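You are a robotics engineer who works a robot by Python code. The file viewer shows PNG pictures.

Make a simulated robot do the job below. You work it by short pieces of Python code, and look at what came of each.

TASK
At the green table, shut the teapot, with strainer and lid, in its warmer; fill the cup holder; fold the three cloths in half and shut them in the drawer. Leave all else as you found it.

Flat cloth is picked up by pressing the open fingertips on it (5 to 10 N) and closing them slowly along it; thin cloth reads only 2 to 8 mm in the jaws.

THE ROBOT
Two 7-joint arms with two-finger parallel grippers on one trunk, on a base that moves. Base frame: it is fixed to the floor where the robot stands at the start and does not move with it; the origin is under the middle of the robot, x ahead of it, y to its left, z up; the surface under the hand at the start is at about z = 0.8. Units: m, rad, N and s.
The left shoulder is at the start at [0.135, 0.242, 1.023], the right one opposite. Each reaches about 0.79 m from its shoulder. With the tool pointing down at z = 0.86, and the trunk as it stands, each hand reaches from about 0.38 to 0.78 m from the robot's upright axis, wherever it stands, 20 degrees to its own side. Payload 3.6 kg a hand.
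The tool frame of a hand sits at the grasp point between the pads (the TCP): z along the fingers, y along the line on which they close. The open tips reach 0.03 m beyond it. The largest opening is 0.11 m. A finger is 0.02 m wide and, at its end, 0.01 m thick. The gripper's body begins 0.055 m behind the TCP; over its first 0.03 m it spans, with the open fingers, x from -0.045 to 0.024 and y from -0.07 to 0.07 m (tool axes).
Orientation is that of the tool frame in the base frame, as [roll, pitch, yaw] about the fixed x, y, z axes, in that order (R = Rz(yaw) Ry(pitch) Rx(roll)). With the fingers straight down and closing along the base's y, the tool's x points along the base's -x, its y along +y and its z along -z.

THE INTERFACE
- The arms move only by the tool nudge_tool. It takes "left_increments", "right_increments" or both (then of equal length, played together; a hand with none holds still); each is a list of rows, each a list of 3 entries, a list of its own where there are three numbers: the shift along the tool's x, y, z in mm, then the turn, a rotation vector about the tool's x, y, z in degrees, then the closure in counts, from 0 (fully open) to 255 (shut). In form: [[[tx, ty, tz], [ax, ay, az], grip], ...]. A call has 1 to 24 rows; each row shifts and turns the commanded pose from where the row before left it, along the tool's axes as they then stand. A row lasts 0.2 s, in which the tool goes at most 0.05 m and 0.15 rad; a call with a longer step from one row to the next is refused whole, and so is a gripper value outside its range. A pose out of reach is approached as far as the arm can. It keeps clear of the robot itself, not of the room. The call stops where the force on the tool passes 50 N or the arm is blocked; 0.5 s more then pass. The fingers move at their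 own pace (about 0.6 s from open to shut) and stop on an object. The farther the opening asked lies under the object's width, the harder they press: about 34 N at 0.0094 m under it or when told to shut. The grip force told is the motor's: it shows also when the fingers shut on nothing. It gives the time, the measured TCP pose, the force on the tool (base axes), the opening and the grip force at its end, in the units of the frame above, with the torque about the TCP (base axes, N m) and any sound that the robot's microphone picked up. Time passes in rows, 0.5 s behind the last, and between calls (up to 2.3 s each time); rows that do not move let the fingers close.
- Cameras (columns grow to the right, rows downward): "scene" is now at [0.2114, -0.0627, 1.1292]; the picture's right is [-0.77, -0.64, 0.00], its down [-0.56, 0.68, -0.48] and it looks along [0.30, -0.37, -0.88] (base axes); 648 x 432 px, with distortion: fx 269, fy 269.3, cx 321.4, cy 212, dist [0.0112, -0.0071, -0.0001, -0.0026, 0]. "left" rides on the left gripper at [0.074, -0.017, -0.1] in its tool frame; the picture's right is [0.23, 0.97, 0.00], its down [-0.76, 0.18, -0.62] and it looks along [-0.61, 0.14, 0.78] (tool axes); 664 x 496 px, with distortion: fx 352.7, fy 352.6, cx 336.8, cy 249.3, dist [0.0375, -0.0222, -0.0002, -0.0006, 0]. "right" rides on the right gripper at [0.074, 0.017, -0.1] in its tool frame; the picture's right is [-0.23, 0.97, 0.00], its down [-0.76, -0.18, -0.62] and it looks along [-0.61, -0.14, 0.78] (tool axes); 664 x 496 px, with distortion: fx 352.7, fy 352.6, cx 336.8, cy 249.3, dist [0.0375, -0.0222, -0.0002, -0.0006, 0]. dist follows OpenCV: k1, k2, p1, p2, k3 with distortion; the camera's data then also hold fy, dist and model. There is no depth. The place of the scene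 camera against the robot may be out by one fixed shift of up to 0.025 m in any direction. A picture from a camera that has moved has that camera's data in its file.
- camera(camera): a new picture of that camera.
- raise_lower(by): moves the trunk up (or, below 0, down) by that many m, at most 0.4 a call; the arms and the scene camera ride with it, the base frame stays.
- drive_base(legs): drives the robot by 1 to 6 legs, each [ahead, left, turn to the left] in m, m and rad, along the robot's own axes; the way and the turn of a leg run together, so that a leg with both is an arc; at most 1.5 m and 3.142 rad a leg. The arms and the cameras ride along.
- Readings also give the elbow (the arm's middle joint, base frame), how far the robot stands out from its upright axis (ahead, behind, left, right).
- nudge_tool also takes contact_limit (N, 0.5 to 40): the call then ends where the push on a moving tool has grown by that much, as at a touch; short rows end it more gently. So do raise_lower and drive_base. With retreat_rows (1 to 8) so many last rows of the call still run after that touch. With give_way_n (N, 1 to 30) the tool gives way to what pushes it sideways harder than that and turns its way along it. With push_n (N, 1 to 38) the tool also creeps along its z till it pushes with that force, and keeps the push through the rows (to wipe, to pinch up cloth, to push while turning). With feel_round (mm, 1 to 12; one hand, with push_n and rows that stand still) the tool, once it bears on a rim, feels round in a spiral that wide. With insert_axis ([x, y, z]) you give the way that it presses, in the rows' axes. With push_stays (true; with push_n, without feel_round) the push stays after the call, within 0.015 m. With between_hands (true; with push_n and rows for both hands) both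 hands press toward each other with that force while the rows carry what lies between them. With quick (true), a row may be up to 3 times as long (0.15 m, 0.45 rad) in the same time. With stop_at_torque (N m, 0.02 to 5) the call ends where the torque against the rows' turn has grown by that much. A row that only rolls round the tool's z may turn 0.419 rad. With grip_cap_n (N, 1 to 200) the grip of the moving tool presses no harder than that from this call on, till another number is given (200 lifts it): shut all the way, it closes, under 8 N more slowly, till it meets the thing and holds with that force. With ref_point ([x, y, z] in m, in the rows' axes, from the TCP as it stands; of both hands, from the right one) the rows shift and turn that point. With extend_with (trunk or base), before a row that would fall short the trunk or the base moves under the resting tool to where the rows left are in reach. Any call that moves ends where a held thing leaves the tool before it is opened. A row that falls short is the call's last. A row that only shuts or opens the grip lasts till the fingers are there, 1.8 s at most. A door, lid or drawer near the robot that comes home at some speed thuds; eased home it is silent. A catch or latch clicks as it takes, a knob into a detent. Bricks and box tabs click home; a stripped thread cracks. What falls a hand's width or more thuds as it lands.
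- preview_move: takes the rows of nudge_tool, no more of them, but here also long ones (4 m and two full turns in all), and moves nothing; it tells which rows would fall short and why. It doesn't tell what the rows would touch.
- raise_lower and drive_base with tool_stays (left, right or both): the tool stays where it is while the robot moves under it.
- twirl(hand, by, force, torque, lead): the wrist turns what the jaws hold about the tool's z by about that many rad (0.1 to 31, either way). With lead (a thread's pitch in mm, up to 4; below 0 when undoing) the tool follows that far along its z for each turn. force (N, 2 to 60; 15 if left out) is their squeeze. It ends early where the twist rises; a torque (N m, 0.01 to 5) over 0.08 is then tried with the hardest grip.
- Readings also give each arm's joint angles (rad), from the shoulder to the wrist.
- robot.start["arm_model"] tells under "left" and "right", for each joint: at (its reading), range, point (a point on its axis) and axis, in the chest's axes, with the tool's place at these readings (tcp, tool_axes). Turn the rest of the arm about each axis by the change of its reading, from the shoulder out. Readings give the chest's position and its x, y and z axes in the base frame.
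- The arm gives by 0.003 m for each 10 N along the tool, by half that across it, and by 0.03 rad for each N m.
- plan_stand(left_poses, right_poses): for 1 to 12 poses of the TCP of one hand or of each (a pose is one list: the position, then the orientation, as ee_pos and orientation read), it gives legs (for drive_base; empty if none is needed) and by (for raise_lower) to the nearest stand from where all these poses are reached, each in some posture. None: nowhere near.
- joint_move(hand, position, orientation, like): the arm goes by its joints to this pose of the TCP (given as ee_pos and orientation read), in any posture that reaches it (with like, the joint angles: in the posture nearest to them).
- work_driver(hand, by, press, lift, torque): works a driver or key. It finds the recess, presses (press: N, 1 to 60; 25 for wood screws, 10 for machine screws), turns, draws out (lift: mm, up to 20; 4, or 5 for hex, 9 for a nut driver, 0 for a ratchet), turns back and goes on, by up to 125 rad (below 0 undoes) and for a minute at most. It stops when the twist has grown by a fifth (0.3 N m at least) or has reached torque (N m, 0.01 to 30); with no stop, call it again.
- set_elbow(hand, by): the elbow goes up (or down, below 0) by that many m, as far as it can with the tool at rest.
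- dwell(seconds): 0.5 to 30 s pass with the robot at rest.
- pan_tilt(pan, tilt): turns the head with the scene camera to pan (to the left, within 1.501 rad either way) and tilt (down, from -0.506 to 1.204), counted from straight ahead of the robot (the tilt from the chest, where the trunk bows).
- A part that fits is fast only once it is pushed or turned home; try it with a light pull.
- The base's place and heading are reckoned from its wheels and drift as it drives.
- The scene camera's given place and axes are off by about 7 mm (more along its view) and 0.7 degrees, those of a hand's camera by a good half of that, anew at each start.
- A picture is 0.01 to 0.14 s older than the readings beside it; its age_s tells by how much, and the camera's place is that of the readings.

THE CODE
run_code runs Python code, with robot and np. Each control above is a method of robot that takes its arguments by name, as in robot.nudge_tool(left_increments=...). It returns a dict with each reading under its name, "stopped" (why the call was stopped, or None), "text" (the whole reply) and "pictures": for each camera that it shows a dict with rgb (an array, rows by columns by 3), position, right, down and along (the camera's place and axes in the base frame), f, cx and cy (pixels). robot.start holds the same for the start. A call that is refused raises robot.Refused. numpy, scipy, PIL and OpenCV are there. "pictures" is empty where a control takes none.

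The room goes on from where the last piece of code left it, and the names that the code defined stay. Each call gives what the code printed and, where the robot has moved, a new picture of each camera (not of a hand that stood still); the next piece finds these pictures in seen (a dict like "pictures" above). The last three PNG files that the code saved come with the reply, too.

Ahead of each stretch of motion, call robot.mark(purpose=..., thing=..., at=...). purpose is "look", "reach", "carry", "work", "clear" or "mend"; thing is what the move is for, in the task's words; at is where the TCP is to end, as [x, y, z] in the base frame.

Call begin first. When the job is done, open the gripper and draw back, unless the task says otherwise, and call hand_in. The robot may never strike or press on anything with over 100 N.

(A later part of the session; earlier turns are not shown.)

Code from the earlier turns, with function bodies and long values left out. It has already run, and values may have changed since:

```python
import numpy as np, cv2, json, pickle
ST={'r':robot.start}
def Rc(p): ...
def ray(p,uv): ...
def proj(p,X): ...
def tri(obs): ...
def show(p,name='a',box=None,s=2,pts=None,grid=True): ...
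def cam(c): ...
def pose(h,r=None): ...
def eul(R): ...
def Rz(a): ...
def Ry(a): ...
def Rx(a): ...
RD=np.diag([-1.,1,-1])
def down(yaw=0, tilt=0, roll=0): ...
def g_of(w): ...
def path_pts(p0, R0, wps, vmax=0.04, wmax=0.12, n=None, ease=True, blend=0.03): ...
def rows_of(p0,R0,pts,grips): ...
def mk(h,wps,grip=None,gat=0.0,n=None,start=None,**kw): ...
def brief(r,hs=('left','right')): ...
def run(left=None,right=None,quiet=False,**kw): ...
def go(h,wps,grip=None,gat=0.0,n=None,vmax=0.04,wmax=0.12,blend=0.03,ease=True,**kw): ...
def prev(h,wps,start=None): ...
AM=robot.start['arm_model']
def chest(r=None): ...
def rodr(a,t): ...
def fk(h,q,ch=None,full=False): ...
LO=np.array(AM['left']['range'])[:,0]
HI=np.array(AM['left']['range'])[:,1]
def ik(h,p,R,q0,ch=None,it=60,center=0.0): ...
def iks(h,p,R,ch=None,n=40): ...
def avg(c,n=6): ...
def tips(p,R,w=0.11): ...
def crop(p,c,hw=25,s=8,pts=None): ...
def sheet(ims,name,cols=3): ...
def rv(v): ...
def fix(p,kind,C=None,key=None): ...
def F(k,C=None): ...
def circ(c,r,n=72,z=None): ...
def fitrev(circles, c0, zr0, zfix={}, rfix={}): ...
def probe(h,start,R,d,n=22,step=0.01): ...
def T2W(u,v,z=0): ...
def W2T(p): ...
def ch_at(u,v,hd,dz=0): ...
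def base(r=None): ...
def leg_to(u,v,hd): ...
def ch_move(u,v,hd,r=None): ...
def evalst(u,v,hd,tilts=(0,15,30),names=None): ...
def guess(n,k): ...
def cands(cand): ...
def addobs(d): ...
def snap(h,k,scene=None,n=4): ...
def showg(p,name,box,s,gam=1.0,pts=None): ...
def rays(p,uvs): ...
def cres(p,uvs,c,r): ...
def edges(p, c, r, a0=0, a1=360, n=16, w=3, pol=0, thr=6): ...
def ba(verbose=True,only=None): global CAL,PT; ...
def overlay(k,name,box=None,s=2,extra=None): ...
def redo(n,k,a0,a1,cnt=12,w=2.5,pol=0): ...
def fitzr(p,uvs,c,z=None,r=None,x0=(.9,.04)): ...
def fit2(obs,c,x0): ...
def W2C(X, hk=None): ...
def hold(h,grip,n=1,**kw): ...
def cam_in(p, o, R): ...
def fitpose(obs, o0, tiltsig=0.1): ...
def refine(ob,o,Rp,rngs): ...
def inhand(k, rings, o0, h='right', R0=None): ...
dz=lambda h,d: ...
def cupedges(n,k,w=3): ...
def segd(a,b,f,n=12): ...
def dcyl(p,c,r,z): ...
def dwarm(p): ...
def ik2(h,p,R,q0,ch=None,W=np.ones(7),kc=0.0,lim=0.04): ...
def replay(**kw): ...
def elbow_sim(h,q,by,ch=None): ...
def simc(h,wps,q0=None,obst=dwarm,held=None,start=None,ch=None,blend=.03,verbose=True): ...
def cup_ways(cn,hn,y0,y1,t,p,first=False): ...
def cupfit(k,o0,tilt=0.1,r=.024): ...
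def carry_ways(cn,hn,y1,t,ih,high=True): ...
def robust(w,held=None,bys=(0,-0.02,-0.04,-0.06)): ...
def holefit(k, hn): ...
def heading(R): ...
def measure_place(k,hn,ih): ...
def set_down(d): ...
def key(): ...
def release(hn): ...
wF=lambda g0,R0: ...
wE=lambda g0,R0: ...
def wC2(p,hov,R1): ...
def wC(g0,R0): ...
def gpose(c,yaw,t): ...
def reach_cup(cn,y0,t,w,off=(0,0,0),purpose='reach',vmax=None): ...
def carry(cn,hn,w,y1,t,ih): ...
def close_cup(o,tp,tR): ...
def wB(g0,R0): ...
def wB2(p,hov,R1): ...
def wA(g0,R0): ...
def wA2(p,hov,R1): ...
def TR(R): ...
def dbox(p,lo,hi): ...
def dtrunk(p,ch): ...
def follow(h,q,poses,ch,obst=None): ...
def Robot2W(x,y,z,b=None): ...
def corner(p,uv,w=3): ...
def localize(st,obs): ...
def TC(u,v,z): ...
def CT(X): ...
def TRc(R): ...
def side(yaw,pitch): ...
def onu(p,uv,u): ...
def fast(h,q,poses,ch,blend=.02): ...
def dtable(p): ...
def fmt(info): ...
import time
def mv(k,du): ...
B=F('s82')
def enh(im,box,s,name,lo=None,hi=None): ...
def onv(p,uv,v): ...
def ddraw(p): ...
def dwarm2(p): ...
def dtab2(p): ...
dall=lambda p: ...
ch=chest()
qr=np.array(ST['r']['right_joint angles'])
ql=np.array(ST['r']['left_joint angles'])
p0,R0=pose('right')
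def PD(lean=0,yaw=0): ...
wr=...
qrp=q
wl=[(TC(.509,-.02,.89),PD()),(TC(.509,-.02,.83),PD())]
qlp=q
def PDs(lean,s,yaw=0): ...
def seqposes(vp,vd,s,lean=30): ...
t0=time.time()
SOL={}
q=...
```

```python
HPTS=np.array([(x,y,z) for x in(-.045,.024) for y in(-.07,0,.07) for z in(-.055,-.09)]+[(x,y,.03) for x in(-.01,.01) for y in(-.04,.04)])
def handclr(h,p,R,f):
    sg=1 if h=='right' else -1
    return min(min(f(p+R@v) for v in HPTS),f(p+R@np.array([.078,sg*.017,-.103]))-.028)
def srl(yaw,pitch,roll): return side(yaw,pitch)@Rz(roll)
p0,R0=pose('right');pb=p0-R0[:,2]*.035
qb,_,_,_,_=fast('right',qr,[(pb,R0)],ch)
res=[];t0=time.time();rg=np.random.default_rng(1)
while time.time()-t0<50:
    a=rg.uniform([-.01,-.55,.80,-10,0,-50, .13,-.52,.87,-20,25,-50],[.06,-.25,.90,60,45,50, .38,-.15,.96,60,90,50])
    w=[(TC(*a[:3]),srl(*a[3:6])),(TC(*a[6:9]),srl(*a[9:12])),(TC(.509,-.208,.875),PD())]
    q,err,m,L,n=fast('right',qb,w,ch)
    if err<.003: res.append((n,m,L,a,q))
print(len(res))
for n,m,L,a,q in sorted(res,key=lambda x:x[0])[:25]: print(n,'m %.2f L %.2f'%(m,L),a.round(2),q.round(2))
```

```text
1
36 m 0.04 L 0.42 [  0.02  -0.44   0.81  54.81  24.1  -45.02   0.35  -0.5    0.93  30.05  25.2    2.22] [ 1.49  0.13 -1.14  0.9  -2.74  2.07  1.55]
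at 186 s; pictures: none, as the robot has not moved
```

```python
def jpath(h,q0,q1,ch,f,verbose=False):
    pa=fk(h,q0,ch)[0];pb_=fk(h,q1,ch)[0];dev=0;zmin=9;co=9;ct=9;sg=1 if h=='right' else -1
    for t in np.linspace(0,1,31):
        q=q0+(q1-q0)*t;p,R,J,_=fk(h,q,ch,True)
        d=pb_-pa;s=np.clip((p-pa)@d/(d@d),0,1);dev=max(dev,np.linalg.norm(p-pa-s*d));zmin=min(zmin,p[2])
        c=min(handclr(h,p,R,f),segd(J[3],J[5],f,6)-.042,segd(J[5],p-R[:,2]*.1,f,3)-.055);co=min(co,c)
        g=lambda x:dtrunk(x,ch);c2=min(handclr(h,p,R,g),segd(J[3],J[5],g,6)-.042,segd(J[5],p-R[:,2]*.1,g,3)-.055);ct=min(ct,c2)
        if verbose and round(t*30)%3==0: print('%.1f'%t,CT(p).round(2),'z',(TRc(np.eye(3)).T@R[:,2]).round(2),'c %.3f tr %.3f'%(c,c2),'elb',CT(J[3]).round(2))
    return dict(dev=round(dev,3),zmin=round(zmin,3),obst=round(co,3),trunk=round(ct,3),dq=round(np.abs(q1-q0).max(),2))
fam={'a':(1,[1.64,0.14,-1.69,0.83,2.05,-1.65,-0.37]),'b':(1,[1.65,0.14,-1.73,0.84,-2.03,1.62,1.79]),'c':(-1,[1.71,0.12,-1.88,0.84,-1.85,1.54,-1.33])}
for n,(s,q) in fam.items():
    q1,e=ik2('right',TC(.509,-.208,.89),PDs(0,s),np.array(q),ch)
    for via in([(pb,R0)],[(pb,R0),(TC(.02,-.32,.78),side(20,5))]):
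        q0,err,m,L,_=fast('right',qr,via,ch)
        print(n,q0.round(2),q1.round(2),jpath('right',q0,q1,ch,dall,verbose=(len(via)==2)))
```

```text
a [-0.85  0.28 -0.18  1.68 -0.34  1.14 -1.89] [ 1.74  0.17 -1.67  0.91  2.15 -1.77 -0.29] {'dev': np.float64(0.259), 'zmin': np.float64(0.608), 'obst': np.float64(-0.055), 'trunk': np.float64(0.005), 'dq': np.float64(2.91)}
0.0 [ 0.02 -0.32  0.78] z [ 0.94  0.34 -0.09] c 0.057 tr 0.050 elb [-0.3  -0.49  1.03]
0.1 [ 0.07 -0.28  0.71] z [ 0.91  0.37 -0.19] c 0.000 tr 0.007 elb [-0.26 -0.48  0.95]
0.2 [ 0.12 -0.23  0.66] z [ 0.84  0.46 -0.28] c 0.000 tr -0.000 elb [-0.21 -0.47  0.89]
0.3 [ 0.17 -0.17  0.63] z [ 0.72  0.6  -0.36] c -0.051 tr 0.005 elb [-0.15 -0.46  0.85]
0.4 [ 0.22 -0.12  0.62] z [ 0.55  0.72 -0.43] c -0.055 tr 0.056 elb [-0.07 -0.44  0.83]
0.5 [ 0.26 -0.08  0.62] z [ 0.35  0.78 -0.52] c -0.055 tr 0.100 elb [ 0.01 -0.43  0.82]
0.6 [ 0.3  -0.07  0.63] z [ 0.16  0.75 -0.64] c -0.037 tr 0.153 elb [ 0.09 -0.42  0.85]
0.7 [ 0.35 -0.08  0.66] z [ 0.02  0.64 -0.77] c -0.038 tr 0.190 elb [ 0.17 -0.41  0.89]
0.8 [ 0.4  -0.11  0.71] z [-0.05  0.45 -0.89] c -0.055 tr 0.216 elb [ 0.22 -0.4   0.95]
0.9 [ 0.46 -0.16  0.78] z [-0.05  0.22 -0.97] c 0.013 tr 0.228 elb [ 0.26 -0.39  1.03]
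1.0 [ 0.51 -0.21  0.89] z [-0.  0. -1.] c 0.060 tr 0.221 elb [ 0.28 -0.38  1.11]
a [-1.11  0.5  -0.23  2.1   0.04  0.9  -2.1 ] [ 1.74  0.17 -1.67  0.91  2.15 -1.77 -0.29] {'dev': np.float64(0.283), 'zmin': np.float64(0.621), 'obst': np.float64(-0.055), 'trunk': np.float64(-0.005), 'dq': np.float64(2.85)}
b [-0.85  0.28 -0.18  1.68 -0.34  1.14 -1.89] [ 1.77  0.17 -1.73  0.91 -2.01  1.73  1.77] {'dev': np.float64(0.241), 'zmin': np.float64(0.698), 'obst': np.float64(-0.055), 'trunk': np.float64(-0.014), 'dq': np.float64(3.66)}
0.0 [ 0.02 -0.32  0.78] z [ 0.94  0.34 -0.09] c 0.057 tr 0.050 elb [-0.3  -0.49  1.03]
0.1 [ 0.06 -0.26  0.78] z [0.87 0.47 0.15] c 0.013 tr 0.000 elb [-0.26 -0.48  0.95]
0.2 [ 0.1  -0.2   0.79] z [0.71 0.61 0.36] c 0.000 tr -0.019 elb [-0.21 -0.47  0.89]
0.3 [ 0.12 -0.14  0.8 ] z [0.45 0.74 0.5 ] c -0.027 tr 0.001 elb [-0.14 -0.46  0.85]
0.4 [ 0.14 -0.09  0.81] z [0.13 0.84 0.53] c -0.055 tr 0.053 elb [-0.06 -0.44  0.83]
0.5 [ 0.15 -0.06  0.8 ] z [-0.21  0.89  0.41] c -0.041 tr 0.088 elb [ 0.02 -0.43  0.83]
0.6 [ 0.18 -0.04  0.78] z [-0.48  0.87  0.15] c -0.033 tr 0.133 elb [ 0.1  -0.42  0.85]
0.7 [ 0.23 -0.05  0.76] z [-0.61  0.76 -0.22] c -0.034 tr 0.181 elb [ 0.17 -0.41  0.89]
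0.8 [ 0.31 -0.08  0.76] z [-0.56  0.57 -0.6 ] c -0.034 tr 0.217 elb [ 0.23 -0.4   0.96]
0.9 [ 0.41 -0.14  0.8 ] z [-0.33  0.31 -0.89] c 0.000 tr 0.228 elb [ 0.26 -0.39  1.03]
1.0 [ 0.51 -0.21  0.89] z [ 0.  0. -1.] c 0.060 tr 0.220 elb [ 0.28 -0.38  1.12]
b [-1.11  0.5  -0.23  2.1   0.04  0.9  -2.1 ] [ 1.77  0.17 -1.73  0.91 -2.01  1.73  1.77] {'dev': np.float64(0.241), 'zmin': np.float64(0.759), 'obst': np.float64(-0.055), 'trunk': np.float64(-0.019), 'dq': np.float64(3.87)}
c [-0.85  0.28 -0.18  1.68 -0.34  1.14 -1.89] [ 1.83  0.16 -1.88  0.91 -1.84  1.64 -1.34] {'dev': np.float64(0.255), 'zmin': np.float64(0.698), 'obst': np.float64(-0.055), 'trunk': np.float64(-0.017), 'dq': np.float64(2.68)}
0.0 [ 0.02 -0.32  0.78] z [ 0.94  0.34 -0.09] c 0.057 tr 0.050 elb [-0.3  -0.49  1.03]
0.1 [ 0.06 -0.26  0.78] z [0.87 0.46 0.14] c 0.007 tr 0.000 elb [-0.26 -0.48  0.95]
0.2 [ 0.1  -0.19  0.79] z [0.72 0.6  0.36] c -0.001 tr -0.022 elb [-0.21 -0.47  0.89]
0.3 [ 0.12 -0.13  0.8 ] z [0.47 0.73 0.51] c -0.026 tr -0.007 elb [-0.14 -0.45  0.85]
0.4 [ 0.14 -0.08  0.81] z [0.14 0.83 0.54] c -0.055 tr 0.046 elb [-0.06 -0.44  0.82]
0.5 [ 0.15 -0.04  0.81] z [-0.2   0.88  0.44] c -0.042 tr 0.089 elb [ 0.03 -0.43  0.83]
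0.6 [ 0.17 -0.03  0.79] z [-0.49  0.86  0.17] c -0.033 tr 0.129 elb [ 0.11 -0.42  0.85]
0.7 [ 0.22 -0.04  0.77] z [-0.63  0.75 -0.2 ] c -0.027 tr 0.170 elb [ 0.18 -0.41  0.9 ]
0.8 [ 0.3  -0.08  0.76] z [-0.58  0.56 -0.59] c -0.035 tr 0.218 elb [ 0.23 -0.39  0.97]
0.9 [ 0.4  -0.13  0.79] z [-0.35  0.31 -0.89] c 0.006 tr 0.227 elb [ 0.27 -0.38  1.05]
1.0 [ 0.51 -0.21  0.89] z [ 0.  0. -1.] c 0.060 tr 0.216 elb [ 0.28 -0.37  1.13]
c [-1.11  0.5  -0.23  2.1   0.04  0.9  -2.1 ] [ 1.83  0.16 -1.88  0.91 -1.84  1.64 -1.34] {'dev': np.float64(0.254), 'zmin': np.float64(0.758), 'obst': np.float64(-0.055), 'trunk': np.float64(-0.025), 'dq': np.float64(2.94)}
at 186 s; pictures: none, as the robot has not moved
```

```python
def evalp(h,q,w,ch,f,vm=.035,wm=.12,blend=.03,stride=1):
    p0,R0=fk(h,q,ch);pts,_,T=path_pts(p0,R0,w,ease=False,vmax=vm,wmax=wm,blend=blend);err=0;m=9;L=0;co=9;ct=9;g=lambda x:dtrunk(x,ch);tot=0
    for i,(p,R) in enumerate(pts):
        qo=q;q,e=ik2(h,p,R,q,ch,kc=.001);d=np.abs(q-qo).max();L=max(L,d);tot+=d;err=max(err,e);m=min(m,np.min(np.minimum(q-LO,HI-q)))
        if err>.012: return dict(ok=False,frac=i/len(pts),q=q,err=err)
        if f is not None and i%stride==0:
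            J=fk(h,q,ch,True)[2]
            co=min(co,handclr(h,p,R,f),segd(J[3],J[5],f,4)-.042,segd(J[5],p-R[:,2]*.1,f,2)-.055)
            ct=min(ct,segd(J[3],J[5],g,4)-.042,segd(J[5],p-R[:,2]*.1,g,2)-.055)
    return dict(ok=True,n=len(pts),m=m,L=L,tot=tot,obst=co,trunk=ct,q=q,err=err,elb=CT(fk(h,q,ch,True)[2][3]))
def sh(d): return {k:(np.round(v,2) if k in('q','elb') else round(float(v),3)) for k,v in d.items()}
for w in([(TC(.02,-.38,.85),srl(35,3,0)),(TC(.25,-.38,.90),srl(30,12,0))],
         [(TC(.02,-.40,.85),srl(45,10,0)),(TC(.25,-.38,.90),srl(40,25,0))],
         [(TC(.025,-.32,.85),srl(20,0,0)),(TC(.28,-.30,.87),srl(20,5,0))],
         [(TC(.025,-.32,.85),srl(20,0,0)),(TC(.22,-.30,.87),srl(15,5,0)),(TC(.38,-.28,.88),srl(10,35,0))],
         [(TC(.025,-.32,.85),srl(20,0,0)),(TC(.22,-.30,.87),srl(15,5,0)),(TC(.38,-.28,.88),srl(10,35,0)),(TC(.509,-.208,.86),PD())],
         ):
    print(sh(evalp('right',qb,w,ch,dall)))
```

```text
{'ok': 1.0, 'n': 12.0, 'm': 0.04, 'L': 0.55, 'tot': 2.325, 'obst': 0.046, 'trunk': 0.069, 'q': array([-0.75,  2.07, -0.27,  2.47,  1.45,  1.38, -2.63]), 'err': 0.005, 'elb': array([ 0.1 , -0.63,  1.18])}
{'ok': 0.0, 'frac': 0.167, 'q': array([-1.06,  0.67, -0.07,  2.  , -0.21,  0.97, -1.74]), 'err': 0.027}
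{'ok': 1.0, 'n': 12.0, 'm': 0.048, 'L': 0.596, 'tot': 2.87, 'obst': 0.023, 'trunk': 0.051, 'q': array([-0.38, -0.03,  0.06,  2.39,  1.11, -0.61, -2.33]), 'err': 0.0, 'elb': array([-0.18, -0.34,  0.85])}
{'ok': 0.0, 'frac': 0.667, 'q': array([-0.52, -0.17,  0.04,  2.44,  1.03, -0.58, -2.4 ]), 'err': 0.017}
{'ok': 0.0, 'frac': 0.435, 'q': array([-0.49, -0.2 ,  0.05,  2.45,  0.98, -0.63, -2.34]), 'err': 0.017}
at 186 s; pictures: none, as the robot has not moved
```

```python
import os
print(os.cpu_count())
lo=np.array([-.04,-.60,.76,-20,-20,-90, .05,-.58,.84,-30,-10,-90, .25,-.50,.86,-40,10,-90]);hi=np.array([.05,-.22,.95,70,60,90, .30,-.15,1.05,70,90,90, .48,-.12,1.02,70,100,90])
def wof(a,s=1): return [(TC(*a[6*i:6*i+3]),srl(*a[6*i+3:6*i+6])) for i in range(3)]+[(TC(.509,-.208,.87),PDs(0,s))]
def cost1(a,s=1):
    d=evalp('right',qb,wof(a,s),ch,None)
    if not d['ok']: return 200-100*d['frac'],d
    c=d['n']+d['tot']*2+200*max(0,.12-d['m'])+60*max(0,d['L']-.35)+2000*d['err']+200*max(0,1.08-d['elb'][2])
    return c,d
def search(cost,lo,hi,T,seed=0,init=None,pop=24):
    rg=np.random.default_rng(seed);t0=time.time();Pp=[]
    for a in (init or []): Pp.append((cost(np.array(a,float)),np.array(a,float)))
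    while len(Pp)<pop*2 and time.time()-t0<T*.3:
        a=rg.uniform(lo,hi);Pp.append((cost(a),a))
    it=0
    while time.time()-t0<T:
        Pp.sort(key=lambda x:x[0][0]);Pp=Pp[:pop];i=int(rg.random()**2*len(Pp));a=Pp[i][1].copy()
        if rg.random()<.4:
            j,k=rg.choice(len(Pp),2,replace=False);a+=.6*(Pp[j][1]-Pp[k][1])
        else: a+=rg.normal(0,1,len(a))*(hi-lo)*rg.choice([.03,.08,.2])*(rg.random(len(a))<.5)
        a=np.clip(a,lo,hi);Pp.append((cost(a),a));it+=1
    Pp.sort(key=lambda x:x[0][0]);print('iters',it);return Pp
S1=search(cost1,lo,hi,100)
for (c,d),a in S1[:8]: print(round(c,1),a.round(2).tolist(),sh(d))
```

```text
2
iters 1815
31.9 [0.03, -0.33, 0.76, 28.48, -6.46, 11.14, 0.26, -0.41, 0.85, 70.0, 10.01, 37.08, 0.46, -0.43, 0.86, 68.77, 40.42, 58.37] {'ok': 1.0, 'n': 23.0, 'm': 0.222, 'L': 0.32, 'tot': 4.279, 'obst': 9.0, 'trunk': 9.0, 'q': array([ 1.67,  0.17, -1.59,  0.9 , -2.19,  1.78,  1.75]), 'err': 0.0, 'elb': array([ 0.28, -0.38,  1.09])}
31.9 [0.03, -0.33, 0.76, 28.42, -6.35, 11.22, 0.26, -0.41, 0.85, 70.0, 10.25, 37.41, 0.46, -0.43, 0.86, 69.28, 39.38, 60.91] {'ok': 1.0, 'n': 23.0, 'm': 0.218, 'L': 0.323, 'tot': 4.285, 'obst': 9.0, 'trunk': 9.0, 'q': array([ 1.67,  0.17, -1.6 ,  0.9 , -2.18,  1.77,  1.75]), 'err': 0.0, 'elb': array([ 0.28, -0.38,  1.09])}
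31.9 [0.03, -0.32, 0.76, 28.51, -5.7, 11.21, 0.26, -0.4, 0.84, 69.67, 11.42, 37.36, 0.46, -0.43, 0.86, 67.95, 40.35, 57.61] {'ok': 1.0, 'n': 23.0, 'm': 0.222, 'L': 0.331, 'tot': 4.29, 'obst': 9.0, 'trunk': 9.0, 'q': array([ 1.68,  0.17, -1.6 ,  0.9 , -2.17,  1.77,  1.75]), 'err': 0.0, 'elb': array([ 0.28, -0.38,  1.09])}
31.9 [0.03, -0.32, 0.76, 28.9, -5.64, 11.33, 0.26, -0.4, 0.84, 69.67, 10.91, 36.92, 0.46, -0.43, 0.86, 68.21, 40.99, 55.8] {'ok': 1.0, 'n': 23.0, 'm': 0.226, 'L': 0.322, 'tot': 4.286, 'obst': 9.0, 'trunk': 9.0, 'q': array([ 1.67,  0.17, -1.6 ,  0.9 , -2.17,  1.77,  1.75]), 'err': 0.0, 'elb': array([ 0.28, -0.38,  1.09])}
31.9 [0.03, -0.33, 0.76, 29.12, -6.37, 11.33, 0.26, -0.41, 0.85, 70.0, 9.16, 36.34, 0.46, -0.43, 0.86, 69.2, 41.48, 55.34] {'ok': 1.0, 'n': 23.0, 'm': 0.229, 'L': 0.314, 'tot': 4.278, 'obst': 9.0, 'trunk': 9.0, 'q': array([ 1.66,  0.17, -1.58,  0.9 , -2.2 ,  1.79,  1.74]), 'err': 0.0, 'elb': array([ 0.28, -0.38,  1.09])}
31.9 [0.03, -0.33, 0.76, 28.01, -6.81, 11.53, 0.25, -0.4, 0.85, 70.0, 9.92, 36.87, 0.46, -0.43, 0.86, 69.63, 40.21, 60.11] {'ok': 1.0, 'n': 23.0, 'm': 0.22, 'L': 0.327, 'tot': 4.289, 'obst': 9.0, 'trunk': 9.0, 'q': array([ 1.67,  0.17, -1.59,  0.9 , -2.18,  1.78,  1.75]), 'err': 0.0, 'elb': array([ 0.28, -0.38,  1.09])}
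31.9 [0.03, -0.33, 0.76, 28.91, -5.24, 12.2, 0.25, -0.41, 0.85, 70.0, 9.89, 38.05, 0.46, -0.43, 0.86, 69.72, 38.54, 62.13] {'ok': 1.0, 'n': 23.0, 'm': 0.207, 'L': 0.331, 'tot': 4.297, 'obst': 9.0, 'trunk': 9.0, 'q': array([ 1.67,  0.17, -1.6 ,  0.9 , -2.17,  1.77,  1.75]), 'err': 0.0, 'elb': array([ 0.28, -0.38,  1.09])}
31.9 [0.03, -0.33, 0.76, 28.91, -5.24, 12.2, 0.25, -0.4, 0.84, 70.0, 9.89, 38.05, 0.45, -0.42, 0.86, 70.0, 38.61, 62.13] {'ok': 1.0, 'n': 23.0, 'm': 0.222, 'L': 0.33, 'tot': 4.307, 'obst': 9.0, 'trunk': 9.0, 'q': array([ 1.68,  0.17, -1.62,  0.9 , -2.15,  1.76,  1.76]), 'err': 0.0, 'elb': array([ 0.28, -0.38,  1.09])}
at 186 s; pictures: none, as the robot has not moved
```

```python
BOX=np.array([[(.105,-.501,.67),(.121,-.093,.77)],[(.121,-.485,.67),(.131,-.11,.749)],[(.121,-.118,.67),(.5,-.11,.749)],[(.121,-.485,.67),(.5,-.476,.749)],[(.121,-.485,.67),(.5,-.11,.68)],[(.065,-.353,.695),(.105,-.244,.705)],
 [(.363,-.568,.77),(1.0,.35,.80)],[(.385,-.093,.665),(1.0,.34,.80)],[(.353,-1.6,.66),(1.0,-.59,.80)],[(.355,-.63,.8),(.387,-.596,1.25)],[(.355,-1.5,1.1),(.387,-.596,1.25)],[(.37,-.65,0),(.43,-.50,.77)],
 [(.675,-.12,.8),(.85,.05,1.015)],[(.65,-.06,.9),(.7,-.01,.94)],[(.677,.09,.8),(.82,.33,.88)]])
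def CTm():
    o=CT([0,0,0.]);return np.array([CT(e)-o for e in np.eye(3)]).T,o
def dB(X,M=None,boxes=None):
    A,o=M or CTm();T=X@A.T+o;b=BOX if boxes is None else boxes
    return np.linalg.norm(np.maximum(0,np.maximum(b[None,:,0]-T[:,None],T[:,None]-b[None,:,1])),axis=2)
def dTr(X,ch):
    c,C=ch;l=(X-c)@C;d1=np.linalg.norm(np.maximum(0,np.maximum(np.array([-.1,-.134,-.36])-l,l-np.array([.1,.134,.08]))),axis=1)
    ax=c-C[:,2]*.351;Q=np.c_[np.cross(C[:,1],[0,0,1]),C[:,1],[0,0,1]];l2=(X-ax)@Q
    return np.minimum(d1,np.linalg.norm(np.maximum(0,np.maximum(np.array([-.12,-.134,-.8])-l2,l2-np.array([.12,.134,0]))),axis=1))
def body(h,p,R,J,tips=True):
    sg=1 if h=='right' else -1;s=np.linspace(0,1,7)[:,None];hp=HPTS if tips else HPTS[:12]
    X=np.vstack([J[1]+(J[3]-J[1])*s[2:],J[3]+(J[5]-J[3])*s,J[5]+(p-R[:,2]*.11-J[5])*s[::3],p+R@np.array([.078,sg*.017,-.103]),p+hp@R.T])
    return X,np.r_[[.05]*5,[.045]*7,[.05]*3,.028,[0]*len(hp)]
def evalq(h,q,w,ch,M=None,vm=.035,wm=.12,blend=.03,tips=True,skip=0,trace=None,boxes=None):
    M=M or CTm();p0,R0=fk(h,q,ch);pts,_,T=path_pts(p0,R0,w,ease=False,vmax=vm,wmax=wm,blend=blend);err=0;m=9;L=0;co=9;ct=9;tot=0;who=None
    for i,(p,R) in enumerate(pts):
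        qo=q;q,e=ik2(h,p,R,q,ch,kc=.001);d=np.abs(q-qo).max();L=max(L,d);tot+=d;err=max(err,e);m=min(m,np.min(np.minimum(q-LO,HI-q)))
        if err>.012: return dict(ok=False,frac=i/len(pts),q=q,err=err)
        J=fk(h,q,ch,True)[2];X,rad=body(h,p,R,J,tips);D=dB(X,M,boxes)-rad[:,None]
        if i>=skip and D.min()<co: co=D.min();who=(i,)+np.unravel_index(D.argmin(),D.shape)
        ct=min(ct,(dTr(X[5:],ch)-rad[5:]).min())
        if trace is not None: trace.append((q,X,rad))
    return dict(ok=True,n=len(pts),m=m,L=L,tot=tot,obst=co,who=who,trunk=ct,q=q,err=err,elb=M[0]@J[3]+M[1])
def sh(d): return ' '.join('%s=%s'%(k,(np.round(v,2) if k in('q','elb') else (tuple(int(x) for x in v) if k=='who' else round(float(v),3)))) for k,v in d.items() if v is not None)
M=CTm()
def cost2(a,s=1):
    d=evalq('right',qb,wof(a,s),ch,M)
    if not d['ok']: return 300-100*d['frac'],d
    c=d['n']+d['tot']*2+200*max(0,.15-d['m'])+60*max(0,d['L']-.33)+2000*d['err']+200*max(0,1.08-d['elb'][2])+600*max(0,.028-d['obst'])+600*max(0,.04-d['trunk'])
    return c,d
a0=S1[0][1].copy();a1=a0.copy();a1[2]=.84;a1[8]=.89;a1[14]=.9
S2=search(cost2,lo,hi,150,init=[a0,a1])
for (c,d),a in S2[:4]: print(round(c,1),a.round(3).tolist(),sh(d))
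```

```text
iters 2130
50.0 [0.036, -0.381, 0.769, 31.255, -9.969, 10.385, 0.239, -0.439, 0.855, 70.0, 1.307, 28.408, 0.452, -0.386, 0.869, 67.32, 54.237, 48.045] ok=1.0 n=24.0 m=0.232 L=0.328 tot=4.47 obst=0.0 who=(4, 29, 0) trunk=0.071 q=[ 1.63  0.17 -1.5   0.9  -2.29  1.83  1.72] err=0.0 elb=[ 0.27 -0.38  1.08]
50.0 [0.036, -0.381, 0.768, 31.283, -9.952, 10.409, 0.239, -0.439, 0.854, 70.0, 1.316, 28.442, 0.452, -0.386, 0.869, 67.317, 54.253, 48.08] ok=1.0 n=24.0 m=0.232 L=0.328 tot=4.47 obst=0.0 who=(4, 29, 0) trunk=0.071 q=[ 1.63  0.17 -1.5   0.9  -2.29  1.83  1.72] err=0.0 elb=[ 0.27 -0.38  1.08]
50.0 [0.036, -0.38, 0.769, 31.131, -9.999, 10.418, 0.239, -0.439, 0.855, 70.0, 1.328, 28.238, 0.452, -0.386, 0.87, 67.328, 54.222, 47.781] ok=1.0 n=24.0 m=0.232 L=0.328 tot=4.47 obst=0.0 who=(4, 29, 0) trunk=0.07 q=[ 1.63  0.17 -1.5   0.9  -2.29  1.83  1.72] err=0.0 elb=[ 0.27 -0.38  1.08]
50.0 [0.036, -0.38, 0.769, 31.179, -9.97, 10.458, 0.239, -0.439, 0.854, 70.0, 1.343, 28.295, 0.452, -0.387, 0.87, 67.323, 54.25, 47.838] ok=1.0 n=24.0 m=0.232 L=0.327 tot=4.47 obst=0.0 who=(4, 29, 0) trunk=0.07 q=[ 1.63  0.17 -1.5   0.9  -2.29  1.83  1.72] err=0.0 elb=[ 0.27 -0.38  1.08]
at 186 s; pictures: none, as the robot has not moved
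```

```python
def dB(X,M=None,boxes=None):
    A,o=M or CTm();T=X@A.T+o;b=BOX if boxes is None else boxes
    d=np.maximum(b[None,:,0]-T[:,None],T[:,None]-b[None,:,1])
    return np.linalg.norm(np.maximum(0,d),axis=2)+np.minimum(0,d.max(2))
BS=np.array([[(.105,-.501,.3),(.5,-.093,.77)]]+BOX[5:].tolist())
def cost2(a,s=1):
    d=evalq('right',qb,wof(a,s),ch,M,boxes=BS,skip=1)
    if not d['ok']: return 300-100*d['frac'],d
    c=d['n']+d['tot']*2+200*max(0,.15-d['m'])+60*max(0,d['L']-.33)+2000*d['err']+200*max(0,1.08-d['elb'][2])+1200*max(0,.028-d['obst'])+600*max(0,.04-d['trunk'])
    return c,d
a0=S2[0][1].copy();ini=[]
for z1 in(.80,.83,.85):
    for v1 in(-.33,-.38,-.44):
        a=a0.copy();a[0]=.02;a[1]=v1;a[2]=z1;a[8]=.88;a[14]=.89;a[5]=30;a[11]=50;ini.append(a)
S3=search(cost2,lo,hi,170,init=ini,seed=3)
for (c,d),a in S3[:3]: print(round(c,1),a.round(3).tolist(),sh(d))
```

```text
iters 2107
42.5 [0.033, -0.325, 0.831, 37.039, -14.921, 4.897, 0.232, -0.262, 0.944, 69.859, -5.994, 7.601, 0.445, -0.445, 0.865, 63.925, 76.578, 16.236] ok=1.0 n=30.0 m=0.15 L=0.33 tot=5.135 obst=0.027 who=(1, 31, 1) trunk=0.053 q=[ 1.63  0.17 -1.5   0.9  -2.3   1.84  1.71] err=0.0 elb=[ 0.27 -0.38  1.08]
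42.5 [0.033, -0.324, 0.831, 37.001, -14.823, 4.871, 0.232, -0.262, 0.944, 69.85, -6.062, 7.781, 0.445, -0.445, 0.865, 63.913, 76.649, 16.323] ok=1.0 n=30.0 m=0.15 L=0.329 tot=5.136 obst=0.027 who=(1, 31, 1) trunk=0.052 q=[ 1.63  0.17 -1.5   0.9  -2.29  1.84  1.71] err=0.0 elb=[ 0.27 -0.38  1.08]
42.5 [0.033, -0.324, 0.831, 37.127, -14.955, 4.94, 0.231, -0.262, 0.944, 69.856, -6.031, 7.459, 0.445, -0.446, 0.864, 64.066, 76.485, 16.293] ok=1.0 n=30.0 m=0.15 L=0.329 tot=5.131 obst=0.027 who=(1, 31, 1) trunk=0.052 q=[ 1.63  0.17 -1.49  0.9  -2.3   1.84  1.71] err=0.0 elb=[ 0.27 -0.38  1.08]
at 186 s; pictures: none, as the robot has not moved
```

```python
def plen(w,p): 
    X=np.array([p]+[x[0] for x in w]);return np.linalg.norm(np.diff(X,axis=0),axis=1).sum()
def cost3(a,s=1):
    w=wof(a,s);d=evalq('right',qb,w,ch,M,boxes=BS,skip=1)
    if not d['ok']: return 300-100*d['frac'],d
    d['len']=plen(w,pb)
    c=.5*d['n']+d['tot']*1.5+40*d['len']+200*max(0,.12-d['m'])+60*max(0,d['L']-.4)+2000*d['err']+200*max(0,1.07-d['elb'][2])+1200*max(0,.026-d['obst'])+600*max(0,.04-d['trunk'])
    return c,d
ini=[S3[0][1]]
for v2 in(-.33,-.38,-.42):
    for v3 in(-.3,-.36,-.42):
        a=S3[0][1].copy();a[7]=v2;a[8]=.90;a[13]=v3;a[16]=55;a[17]=40;a[11]=25;ini.append(a)
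hi[9]=85;hi[15]=85
S4=search(cost3,lo,hi,170,init=ini,seed=5)
for (c,d),a in S4[:3]: print(round(c,1),a.round(3).tolist(),sh(d))
```

```text
iters 2204
47.3 [0.019, -0.299, 0.823, 40.191, -11.987, 1.287, 0.216, -0.288, 0.931, 81.57, 5.796, 19.281, 0.434, -0.22, 0.903, 64.061, 55.704, 32.081] ok=1.0 n=26.0 m=0.121 L=0.399 tot=4.971 obst=0.027 who=(1, 31, 1) trunk=0.045 q=[ 1.68  0.17 -1.62  0.9  -2.15  1.76  1.75] err=0.0 elb=[ 0.28 -0.38  1.09] len=0.665
47.3 [0.019, -0.299, 0.823, 40.165, -11.999, 1.271, 0.216, -0.288, 0.932, 81.593, 5.764, 19.321, 0.434, -0.221, 0.903, 64.024, 55.72, 32.062] ok=1.0 n=26.0 m=0.121 L=0.399 tot=4.974 obst=0.027 who=(1, 31, 1) trunk=0.045 q=[ 1.68  0.17 -1.62  0.9  -2.15  1.76  1.75] err=0.0 elb=[ 0.28 -0.38  1.09] len=0.665
47.4 [0.019, -0.298, 0.823, 40.227, -11.888, 1.647, 0.216, -0.291, 0.931, 81.416, 5.886, 18.595, 0.434, -0.221, 0.902, 63.982, 55.385, 32.243] ok=1.0 n=26.0 m=0.125 L=0.4 tot=4.962 obst=0.026 who=(1, 31, 1) trunk=0.045 q=[ 1.68  0.17 -1.61  0.9  -2.16  1.77  1.75] err=0.0 elb=[ 0.28 -0.38  1.09] len=0.665
at 186 s; pictures: none, as the robot has not moved
```

```python
aR=S4[0][1].round(3);print(aR.tolist())
def tipP(u,v,z,lean,yaw=0):
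    R=PDs(lean,1,yaw);return (TC(u,v,z)-R[:,2]*.03,R)
def lay(vp,vd,zf=.68,up=.509):
    return [tipP(up,vp,.925,0),tipP(.37,vd,.925,12),tipP(.335,vd,zf+.115,25),tipP(.255,vd,zf+.018,28),tipP(.228,vd,zf+.06,28),tipP(.28,vd,.87,12)]
qR=S4[0][0][1]['q'];qR=evalq('right',qR,[tipP(.509,-.208,.802,0)],ch)['q']
dL=evalq('left',ql,[(TC(.509,-.022,.87),PD())],ch,skip=0);print('left approach',sh(dL));qL=evalq('left',dL['q'],[tipP(.509,-.022,.802,0)],ch)['q']
HPTS=np.array([(x,y,z) for x in(-.045,.024) for y in(-.07,0,.07) for z in(-.055,-.085)]+[(x,y,.03) for x in(-.01,.01) for y in(-.04,.04)])
for vc in(-.275,-.297):
  for h,q,s in(('right',qR,-1),('left',qL,1)):
    print(h,vc)
    for w in lay(-.115+s*.093,vc+s*.093):
        d=evalq(h,q,[w],ch,tips=False,vm=.02);q=d['q'];print('  ',sh(d))
```

```text
[0.019, -0.299, 0.823, 40.191, -11.987, 1.287, 0.216, -0.288, 0.931, 81.57, 5.796, 19.281, 0.434, -0.22, 0.903, 64.061, 55.704, 32.081]
left approach ok=1.0 n=12.0 m=0.273 L=0.172 tot=1.594 obst=0.04 who=(11, 28, 6) trunk=0.219 q=[ 1.59  0.15 -1.41  0.89 -2.4   1.89 -1.44] err=0.0 elb=[0.28 0.15 1.07]
right -0.275
   ok=1.0 n=7.0 m=0.557 L=0.033 tot=0.231 obst=0.105 who=(0, 26, 6) trunk=0.213 q=[ 1.84  0.18 -1.63  0.93 -2.11  1.91  1.69] err=0.0 elb=[ 0.28 -0.38  1.14]
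   ok=1.0 n=11.0 m=0.455 L=0.167 tot=1.135 obst=0.097 who=(5, 4, 9) trunk=0.227 q=[ 1.83  1.01 -1.58  2.06 -2.27  1.79  2.06] err=0.0 elb=[ 0.15 -0.6   1.13]
   ok=1.0 n=7.0 m=0.055 L=0.099 tot=0.546 obst=0.096 who=(6, 18, 6) trunk=0.199 q=[ 1.47  1.11 -1.71  2.27 -2.81  1.44  2.5 ] err=0.0 elb=[ 0.12 -0.62  1.07]
   ok=0.0 frac=0.286 q=[ 1.77  1.05 -2.21  2.28 -2.81  1.21  2.79] err=0.022
   ok=0.0 frac=0.0 q=[ 1.76  1.07 -2.21  2.3  -2.81  1.21  2.79] err=0.013
   ok=1.0 n=6.0 m=0.113 L=0.091 tot=0.533 obst=0.087 who=(0, 22, 6) trunk=0.176 q=[ 2.12  1.12 -2.11  2.4  -2.28  1.48  2.45] err=0.0 elb=[ 0.12 -0.62  1.16]
left -0.275
   ok=1.0 n=7.0 m=0.459 L=0.036 tot=0.241 obst=0.071 who=(2, 22, 13) trunk=0.216 q=[ 1.76  0.17 -1.44  0.92 -2.35  2.04 -1.5 ] err=0.0 elb=[0.28 0.15 1.12]
   ok=1.0 n=11.0 m=0.289 L=0.104 tot=0.736 obst=0.11 who=(0, 22, 12) trunk=0.192 q=[ 1.7   0.   -1.43  1.52 -2.57  2.08 -0.79] err=0.0 elb=[0.28 0.1  1.1 ]
   ok=1.0 n=7.0 m=0.078 L=0.105 tot=0.512 obst=0.095 who=(6, 20, 2) trunk=0.166 q=[ 1.58 -0.01 -1.8   1.72 -2.78  1.78 -0.29] err=0.0 elb=[0.27 0.1  1.06]
   ok=1.0 n=7.0 m=0.076 L=0.081 tot=0.554 obst=0.018 who=(6, 21, 0) trunk=0.099 q=[ 1.59 -0.23 -2.22  1.74 -2.79  1.57  0.27] err=0.0 elb=[0.26 0.04 1.05]
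   ok=1.0 n=3.0 m=0.085 L=0.053 tot=0.149 obst=0.013 who=(2, 26, 0) trunk=0.064 q=[ 1.69 -0.25 -2.16  1.89 -2.75  1.68  0.3 ] err=0.0 elb=[0.26 0.03 1.08]
   ok=1.0 n=8.0 m=0.171 L=0.07 tot=0.546 obst=0.035 who=(0, 20, 0) trunk=0.073 q=[ 1.9  -0.02 -1.8   1.83 -2.21  1.65 -0.19] err=0.0 elb=[0.28 0.1  1.15]
right -0.297
   ok=1.0 n=7.0 m=0.557 L=0.033 tot=0.231 obst=0.105 who=(0, 26, 6) trunk=0.213 q=[ 1.84  0.18 -1.63  0.93 -2.11  1.91  1.69] err=0.0 elb=[ 0.28 -0.38  1.14]
   ok=1.0 n=12.0 m=0.462 L=0.158 tot=1.145 obst=0.097 who=(5, 4, 9) trunk=0.227 q=[ 1.83  1.07 -1.58  2.05 -2.26  1.78  2.  ] err=0.0 elb=[ 0.14 -0.61  1.13]
   ok=1.0 n=7.0 m=0.093 L=0.097 tot=0.532 obst=0.096 who=(6, 18, 6) trunk=0.211 q=[ 1.46  1.18 -1.7   2.27 -2.77  1.38  2.45] err=0.0 elb=[ 0.1  -0.63  1.07]
   ok=0.0 frac=0.286 q=[ 1.6   1.19 -2.01  2.27 -2.81  1.21  2.62] err=0.021
   ok=0.0 frac=0.0 q=[ 1.58  1.21 -2.01  2.3  -2.81  1.2   2.62] err=0.012
   ok=1.0 n=6.0 m=0.121 L=0.084 tot=0.469 obst=0.087 who=(0, 22, 6) trunk=0.189 q=[ 1.92  1.23 -1.89  2.39 -2.34  1.59  2.29] err=0.0 elb=[ 0.09 -0.64  1.13]
left -0.297
   ok=1.0 n=7.0 m=0.459 L=0.036 tot=0.241 obst=0.071 who=(2, 22, 13) trunk=0.216 q=[ 1.76  0.17 -1.44  0.92 -2.35  2.04 -1.5 ] err=0.0 elb=[0.28 0.15 1.12]
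   ok=1.0 n=12.0 m=0.29 L=0.091 tot=0.719 obst=0.109 who=(0, 22, 12) trunk=0.187 q=[ 1.71 -0.07 -1.44  1.44 -2.57  2.07 -0.8 ] err=0.0 elb=[0.28 0.08 1.11]
   ok=1.0 n=7.0 m=0.087 L=0.099 tot=0.498 obst=0.096 who=(6, 18, 6) trunk=0.166 q=[ 1.57 -0.08 -1.8   1.64 -2.78  1.78 -0.3 ] err=0.0 elb=[0.27 0.08 1.06]
   ok=1.0 n=7.0 m=0.05 L=0.074 tot=0.478 obst=0.018 who=(6, 27, 0) trunk=0.099 q=[ 1.53 -0.26 -2.17  1.66 -2.81  1.62  0.18] err=0.0 elb=[0.25 0.03 1.04]
   ok=1.0 n=3.0 m=0.059 L=0.053 tot=0.149 obst=0.013 who=(2, 26, 0) trunk=0.064 q=[ 1.63 -0.28 -2.11  1.81 -2.78  1.74  0.21] err=0.0 elb=[0.25 0.02 1.06]
   ok=1.0 n=8.0 m=0.139 L=0.065 tot=0.507 obst=0.035 who=(0, 20, 0) trunk=0.073 q=[ 1.84 -0.08 -1.74  1.75 -2.28  1.73 -0.25] err=0.0 elb=[0.28 0.08 1.14]
at 186 s; pictures: none, as the robot has not moved
```

```python
qa=ik2('right',*tipP(.509,-.208,.802,0),np.array(fam['a'][1]),ch)[0]
for by in(0,-.03,-.06):
    q=elbow_sim('right',qa,by,ch) if by else qa;print(by,q.round(2))
    for w in lay(-.208,-.368):
        d=evalq('right',q,[w],ch,tips=False,vm=.02);q=d['q'];print('  ',sh(d))
def cost4(a,s=1):
    w=wof(a,s);d=evalq('right',qb,w,ch,M,boxes=BS,skip=1)
    if not d['ok']: return 300-100*d['frac'],d
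    d['len']=plen(w,pb)
    c=.5*d['n']+d['tot']*1.5+40*d['len']+200*max(0,.12-d['m'])+60*max(0,d['L']-.4)+2000*d['err']+150*max(0,1.07-d['elb'][2])+1200*max(0,.026-d['obst'])+600*max(0,.04-d['trunk'])+(100 if d['q'][5]>0 else 0)
    return c,d
ini=[]
for v1,y1 in((-.32,20),(-.36,10),(-.42,0),(-.46,10)):
    for y2 in(-10,10,25):
        ini.append([.025,v1,.845,y1,0,0,.26,v1,.86,y2,5,0,.42,v1*.5-.12,.87,y2,35,0])
S5=search(cost4,lo,hi,170,init=ini,seed=7)
for (c,d),a in S5[:3]: print(round(c,1),a.round(3).tolist(),sh(d))
```

```text
0 [ 1.64  0.14 -1.69  0.84  2.05 -1.65 -0.37]
   ok=1.0 n=7.0 m=0.555 L=0.037 tot=0.253 obst=0.105 who=(0, 20, 6) trunk=0.213 q=[ 1.85  0.18 -1.64  0.92  2.27 -1.9  -0.22] err=0.0 elb=[ 0.28 -0.38  1.14]
   ok=1.0 n=11.0 m=0.456 L=0.167 tot=1.136 obst=0.098 who=(5, 4, 9) trunk=0.226 q=[ 1.9   1.01 -1.67  2.06  1.99 -1.74  0.02] err=0.0 elb=[ 0.15 -0.6   1.14]
   ok=1.0 n=7.0 m=0.241 L=0.129 tot=0.828 obst=0.096 who=(6, 18, 6) trunk=0.199 q=[ 1.52  1.11 -1.77  2.27  1.16 -1.42  0.19] err=0.0 elb=[ 0.12 -0.62  1.08]
   ok=1.0 n=7.0 m=0.193 L=0.083 tot=0.575 obst=0.018 who=(6, 27, 0) trunk=0.144 q=[ 1.18  1.11 -1.9   2.3   0.58 -1.36  0.45] err=0.0 elb=[ 0.09 -0.62  1.02]
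   ok=0.0 frac=0.667 q=[ 1.48  1.12 -2.2   2.43  0.61 -1.4   0.58] err=0.016
   ok=1.0 n=8.0 m=0.056 L=0.142 tot=1.083 obst=0.031 who=(0, 26, 0) trunk=0.134 q=[ 2.25  1.07 -2.26  2.4   1.7  -1.38  0.16] err=0.007 elb=[ 0.12 -0.62  1.18]
-0.03 [ 1.51  0.13 -1.36  0.84  1.84 -1.84 -0.31]
   ok=1.0 n=7.0 m=0.547 L=0.044 tot=0.289 obst=0.105 who=(0, 20, 6) trunk=0.218 q=[ 1.71  0.17 -1.33  0.92  2.11 -2.12 -0.11] err=0.0 elb=[ 0.28 -0.38  1.11]
   ok=1.0 n=11.0 m=0.456 L=0.167 tot=1.135 obst=0.098 who=(5, 4, 9) trunk=0.232 q=[ 1.58  0.99 -1.27  2.06  2.01 -1.99  0.11] err=0.0 elb=[ 0.16 -0.6   1.09]
   ok=1.0 n=7.0 m=0.24 L=0.128 tot=0.821 obst=0.096 who=(6, 18, 6) trunk=0.199 q=[ 1.13  1.1  -1.33  2.27  1.19 -1.58  0.11] err=0.0 elb=[ 0.1  -0.62  1.03]
   ok=1.0 n=7.0 m=0.193 L=0.086 tot=0.584 obst=0.018 who=(6, 27, 0) trunk=0.144 q=[ 0.8   1.13 -1.47  2.3   0.61 -1.41  0.28] err=0.0 elb=[ 0.06 -0.62  0.99]
   ok=0.0 frac=0.667 q=[ 1.29  1.16 -1.99  2.43  0.63 -1.43  0.49] err=0.016
   ok=1.0 n=8.0 m=0.056 L=0.179 tot=1.171 obst=0.031 who=(0, 26, 0) trunk=0.134 q=[ 2.17  1.1  -2.17  2.4   1.71 -1.44  0.16] err=0.007 elb=[ 0.12 -0.62  1.17]
-0.06 [ 1.38  0.08 -1.03  0.84  1.62 -2.02 -0.28]
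   ok=1.0 n=7.0 m=0.494 L=0.056 tot=0.363 obst=0.105 who=(0, 20, 6) trunk=0.211 q=[ 1.58  0.11 -1.    0.92  1.95 -2.37 -0.01] err=0.0 elb=[ 0.27 -0.36  1.08]
   ok=1.0 n=11.0 m=0.448 L=0.167 tot=1.133 obst=0.107 who=(6, 4, 9) trunk=0.227 q=[ 1.29  0.9  -0.9   2.06  2.08 -2.31  0.24] err=0.0 elb=[ 0.16 -0.58  1.04]
   ok=1.0 n=7.0 m=0.24 L=0.132 tot=0.859 obst=0.096 who=(6, 18, 6) trunk=0.199 q=[ 0.66  0.96 -0.77  2.27  1.22 -1.83 -0.01] err=0.0 elb=[ 0.07 -0.6   0.96]
   ok=1.0 n=7.0 m=0.192 L=0.087 tot=0.587 obst=0.018 who=(6, 27, 0) trunk=0.144 q=[ 0.29  1.02 -0.88  2.31  0.64 -1.48  0.01] err=0.0 elb=[-0.   -0.61  0.94]
   ok=0.0 frac=0.667 q=[ 0.92  1.19 -1.58  2.43  0.66 -1.47  0.35] err=0.016
   ok=1.0 n=8.0 m=0.055 L=0.261 tot=1.401 obst=0.031 who=(0, 26, 0) trunk=0.134 q=[ 2.02  1.14 -2.    2.4   1.73 -1.54  0.18] err=0.007 elb=[ 0.12 -0.62  1.15]
iters 2025
45.7 [0.03, -0.31, 0.854, 44.862, -16.964, 3.151, 0.231, -0.278, 0.898, 58.866, 4.556, 23.696, 0.378, -0.24, 0.923, 46.277, 33.651, 31.866] ok=1.0 n=24.0 m=0.122 L=0.357 tot=4.542 obst=0.026 who=(6, 26, 0) trunk=0.05 q=[ 1.62  0.17 -1.49  0.9   2.   -1.84 -0.27] err=0.0 elb=[ 0.27 -0.38  1.08] len=0.664
45.7 [0.03, -0.311, 0.854, 44.741, -17.142, 2.996, 0.228, -0.279, 0.898, 58.808, 4.156, 23.49, 0.377, -0.24, 0.924, 45.783, 33.869, 31.063] ok=1.0 n=24.0 m=0.121 L=0.354 tot=4.529 obst=0.026 who=(6, 26, 0) trunk=0.051 q=[ 1.61  0.16 -1.46  0.9   1.98 -1.86 -0.26] err=0.0 elb=[ 0.27 -0.38  1.08] len=0.664
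45.7 [0.03, -0.31, 0.855, 44.773, -17.093, 3.061, 0.228, -0.277, 0.898, 59.087, 4.059, 23.7, 0.376, -0.239, 0.924, 45.99, 34.088, 31.368] ok=1.0 n=24.0 m=0.122 L=0.354 tot=4.535 obst=0.026 who=(1, 31, 1) trunk=0.051 q=[ 1.62  0.17 -1.47  0.9   1.99 -1.85 -0.26] err=0.0 elb=[ 0.27 -0.38  1.08] len=0.664
at 186 s; pictures: none, as the robot has not moved
```

```python
aR=S5[0][1].round(3)
tr=[];d=evalq('right',qb,wof(aR),ch,M,boxes=BS,skip=1,trace=tr,vm=.02,wm=.06)
for q,X,rad in tr[::2]: print(q.round(2),CT(fk('right',q,ch)[0]).round(3),'%.3f'%(dB(X,M,BS)-rad[:,None]).min())
rg=np.random.default_rng(0)
for i in range(12):
    a=aR+rg.normal(0,1,18)*np.tile([.006,.006,.006,2,2,2],3);q0=elbow_sim('right',qb,rg.choice([-1,1])*rg.uniform(0,.012),ch)
    print(sh(evalq('right',q0,wof(a),ch,M,boxes=BS,skip=1)))
```

```text
[-0.88  0.32 -0.18  1.74 -0.35  1.15 -1.86] [ 0.025 -0.316  0.716] 0.020
[-0.92  0.42 -0.19  1.85 -0.37  1.17 -1.82] [ 0.026 -0.314  0.751] 0.010
[-0.96  0.51 -0.18  1.95 -0.39  1.19 -1.78] [ 0.027 -0.313  0.786] 0.043
[-1.    0.6  -0.16  2.04 -0.41  1.22 -1.75] [ 0.029 -0.311  0.821] 0.046
[-0.99  0.69 -0.14  2.12 -0.41  1.21 -1.69] [ 0.039 -0.309  0.85 ] 0.054
[-0.98  0.77 -0.11  2.24 -0.3   0.98 -1.51] [ 0.071 -0.303  0.863] 0.035
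[-0.89  0.87 -0.09  2.32 -0.18  0.75 -1.32] [ 0.11  -0.297  0.871] 0.027
[-0.75  0.98 -0.11  2.38 -0.06  0.54 -1.13] [ 0.148 -0.291  0.88 ] 0.031
[-0.54  1.1  -0.18  2.39  0.06  0.38 -0.93] [ 0.187 -0.285  0.888] 0.045
[-0.21  1.22 -0.38  2.37  0.14  0.26 -0.72] [ 0.224 -0.279  0.896] 0.057
[ 0.1   1.26 -0.58  2.38  0.21  0.05 -0.53] [ 0.257 -0.271  0.902] 0.069
[ 0.48  1.26 -0.86  2.38  0.36 -0.18 -0.41] [ 0.287 -0.264  0.907] 0.081
[ 0.78  1.21 -1.05  2.36  0.61 -0.4  -0.39] [ 0.316 -0.256  0.913] 0.080
[ 0.97  1.12 -1.12  2.31  0.83 -0.63 -0.36] [ 0.346 -0.248  0.918] 0.072
[ 1.1   1.02 -1.15  2.24  1.01 -0.83 -0.31] [ 0.374 -0.241  0.921] 0.071
[ 1.2   0.94 -1.19  2.15  1.16 -1.   -0.28] [ 0.393 -0.236  0.917] 0.068
[ 1.28  0.86 -1.23  2.06  1.29 -1.14 -0.25] [ 0.408 -0.233  0.911] 0.062
[ 1.36  0.78 -1.27  1.95  1.42 -1.27 -0.22] [ 0.424 -0.229  0.905] 0.057
[ 1.43  0.69 -1.31  1.83  1.53 -1.39 -0.19] [ 0.439 -0.225  0.898] 0.053
[ 1.48  0.6  -1.35  1.68  1.64 -1.5  -0.18] [ 0.455 -0.221  0.892] 0.049
[ 1.53  0.5  -1.38  1.51  1.75 -1.6  -0.18] [ 0.47  -0.217  0.886] 0.046
[ 1.57  0.38 -1.42  1.31  1.85 -1.7  -0.19] [ 0.486 -0.214  0.879] 0.043
[ 1.6   0.25 -1.44  1.05  1.94 -1.81 -0.23] [ 0.501 -0.21   0.873] 0.041
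ok=1.0 n=25.0 m=0.127 L=0.317 tot=4.632 obst=0.025 who=(1, 31, 1) trunk=0.05 q=[ 1.45  0.11 -1.06  0.89  1.74 -2.11 -0.19] err=0.0 elb=[ 0.27 -0.36  1.04]
ok=1.0 n=24.0 m=0.14 L=0.33 tot=4.569 obst=0.023 who=(6, 26, 0) trunk=0.049 q=[ 1.48  0.13 -1.15  0.9   1.8  -2.06 -0.2 ] err=0.0 elb=[ 0.27 -0.37  1.04]
ok=1.0 n=24.0 m=0.079 L=0.413 tot=4.954 obst=0.026 who=(1, 31, 1) trunk=0.053 q=[ 1.68  0.17 -1.61  0.9   2.08 -1.76 -0.3 ] err=0.0 elb=[ 0.28 -0.38  1.09]
ok=1.0 n=26.0 m=0.149 L=0.463 tot=4.981 obst=0.016 who=(1, 31, 1) trunk=0.051 q=[ 1.78  0.15 -1.86  0.9   2.24 -1.61 -0.37] err=0.0 elb=[ 0.28 -0.37  1.12]
ok=1.0 n=24.0 m=0.119 L=0.373 tot=4.672 obst=0.027 who=(1, 31, 1) trunk=0.041 q=[ 1.48  0.13 -1.14  0.89  1.79 -2.06 -0.2 ] err=0.0 elb=[ 0.27 -0.37  1.04]
ok=1.0 n=25.0 m=0.116 L=0.462 tot=4.937 obst=0.024 who=(7, 27, 0) trunk=0.053 q=[ 1.74  0.16 -1.75  0.9   2.17 -1.68 -0.34] err=0.0 elb=[ 0.28 -0.37  1.11]
ok=1.0 n=24.0 m=0.09 L=0.404 tot=4.636 obst=0.024 who=(1, 31, 1) trunk=0.05 q=[ 1.61  0.16 -1.45  0.9   1.98 -1.86 -0.26] err=0.0 elb=[ 0.27 -0.38  1.08]
ok=1.0 n=24.0 m=0.114 L=0.358 tot=4.519 obst=0.026 who=(1, 31, 1) trunk=0.054 q=[ 1.6   0.16 -1.42  0.9   1.96 -1.88 -0.25] err=0.0 elb=[ 0.27 -0.38  1.07]
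ok=1.0 n=24.0 m=0.087 L=0.438 tot=4.712 obst=0.026 who=(1, 31, 1) trunk=0.05 q=[ 1.65  0.17 -1.55  0.9   2.04 -1.8  -0.28] err=0.0 elb=[ 0.28 -0.38  1.09]
ok=1.0 n=25.0 m=0.15 L=0.385 tot=4.807 obst=0.02 who=(6, 15, 0) trunk=0.048 q=[ 1.68  0.17 -1.63  0.9   2.09 -1.76 -0.3 ] err=0.0 elb=[ 0.28 -0.38  1.09]
ok=1.0 n=24.0 m=0.113 L=0.501 tot=4.924 obst=0.025 who=(6, 26, 0) trunk=0.052 q=[ 1.71  0.17 -1.68  0.9   2.12 -1.72 -0.31] err=0.0 elb=[ 0.28 -0.38  1.1 ]
ok=1.0 n=24.0 m=0.061 L=0.404 tot=4.594 obst=0.024 who=(1, 31, 1) trunk=0.051 q=[ 1.6   0.16 -1.42  0.9   1.96 -1.88 -0.25] err=0.0 elb=[ 0.27 -0.38  1.07]
at 186 s; pictures: none, as the robot has not moved
```

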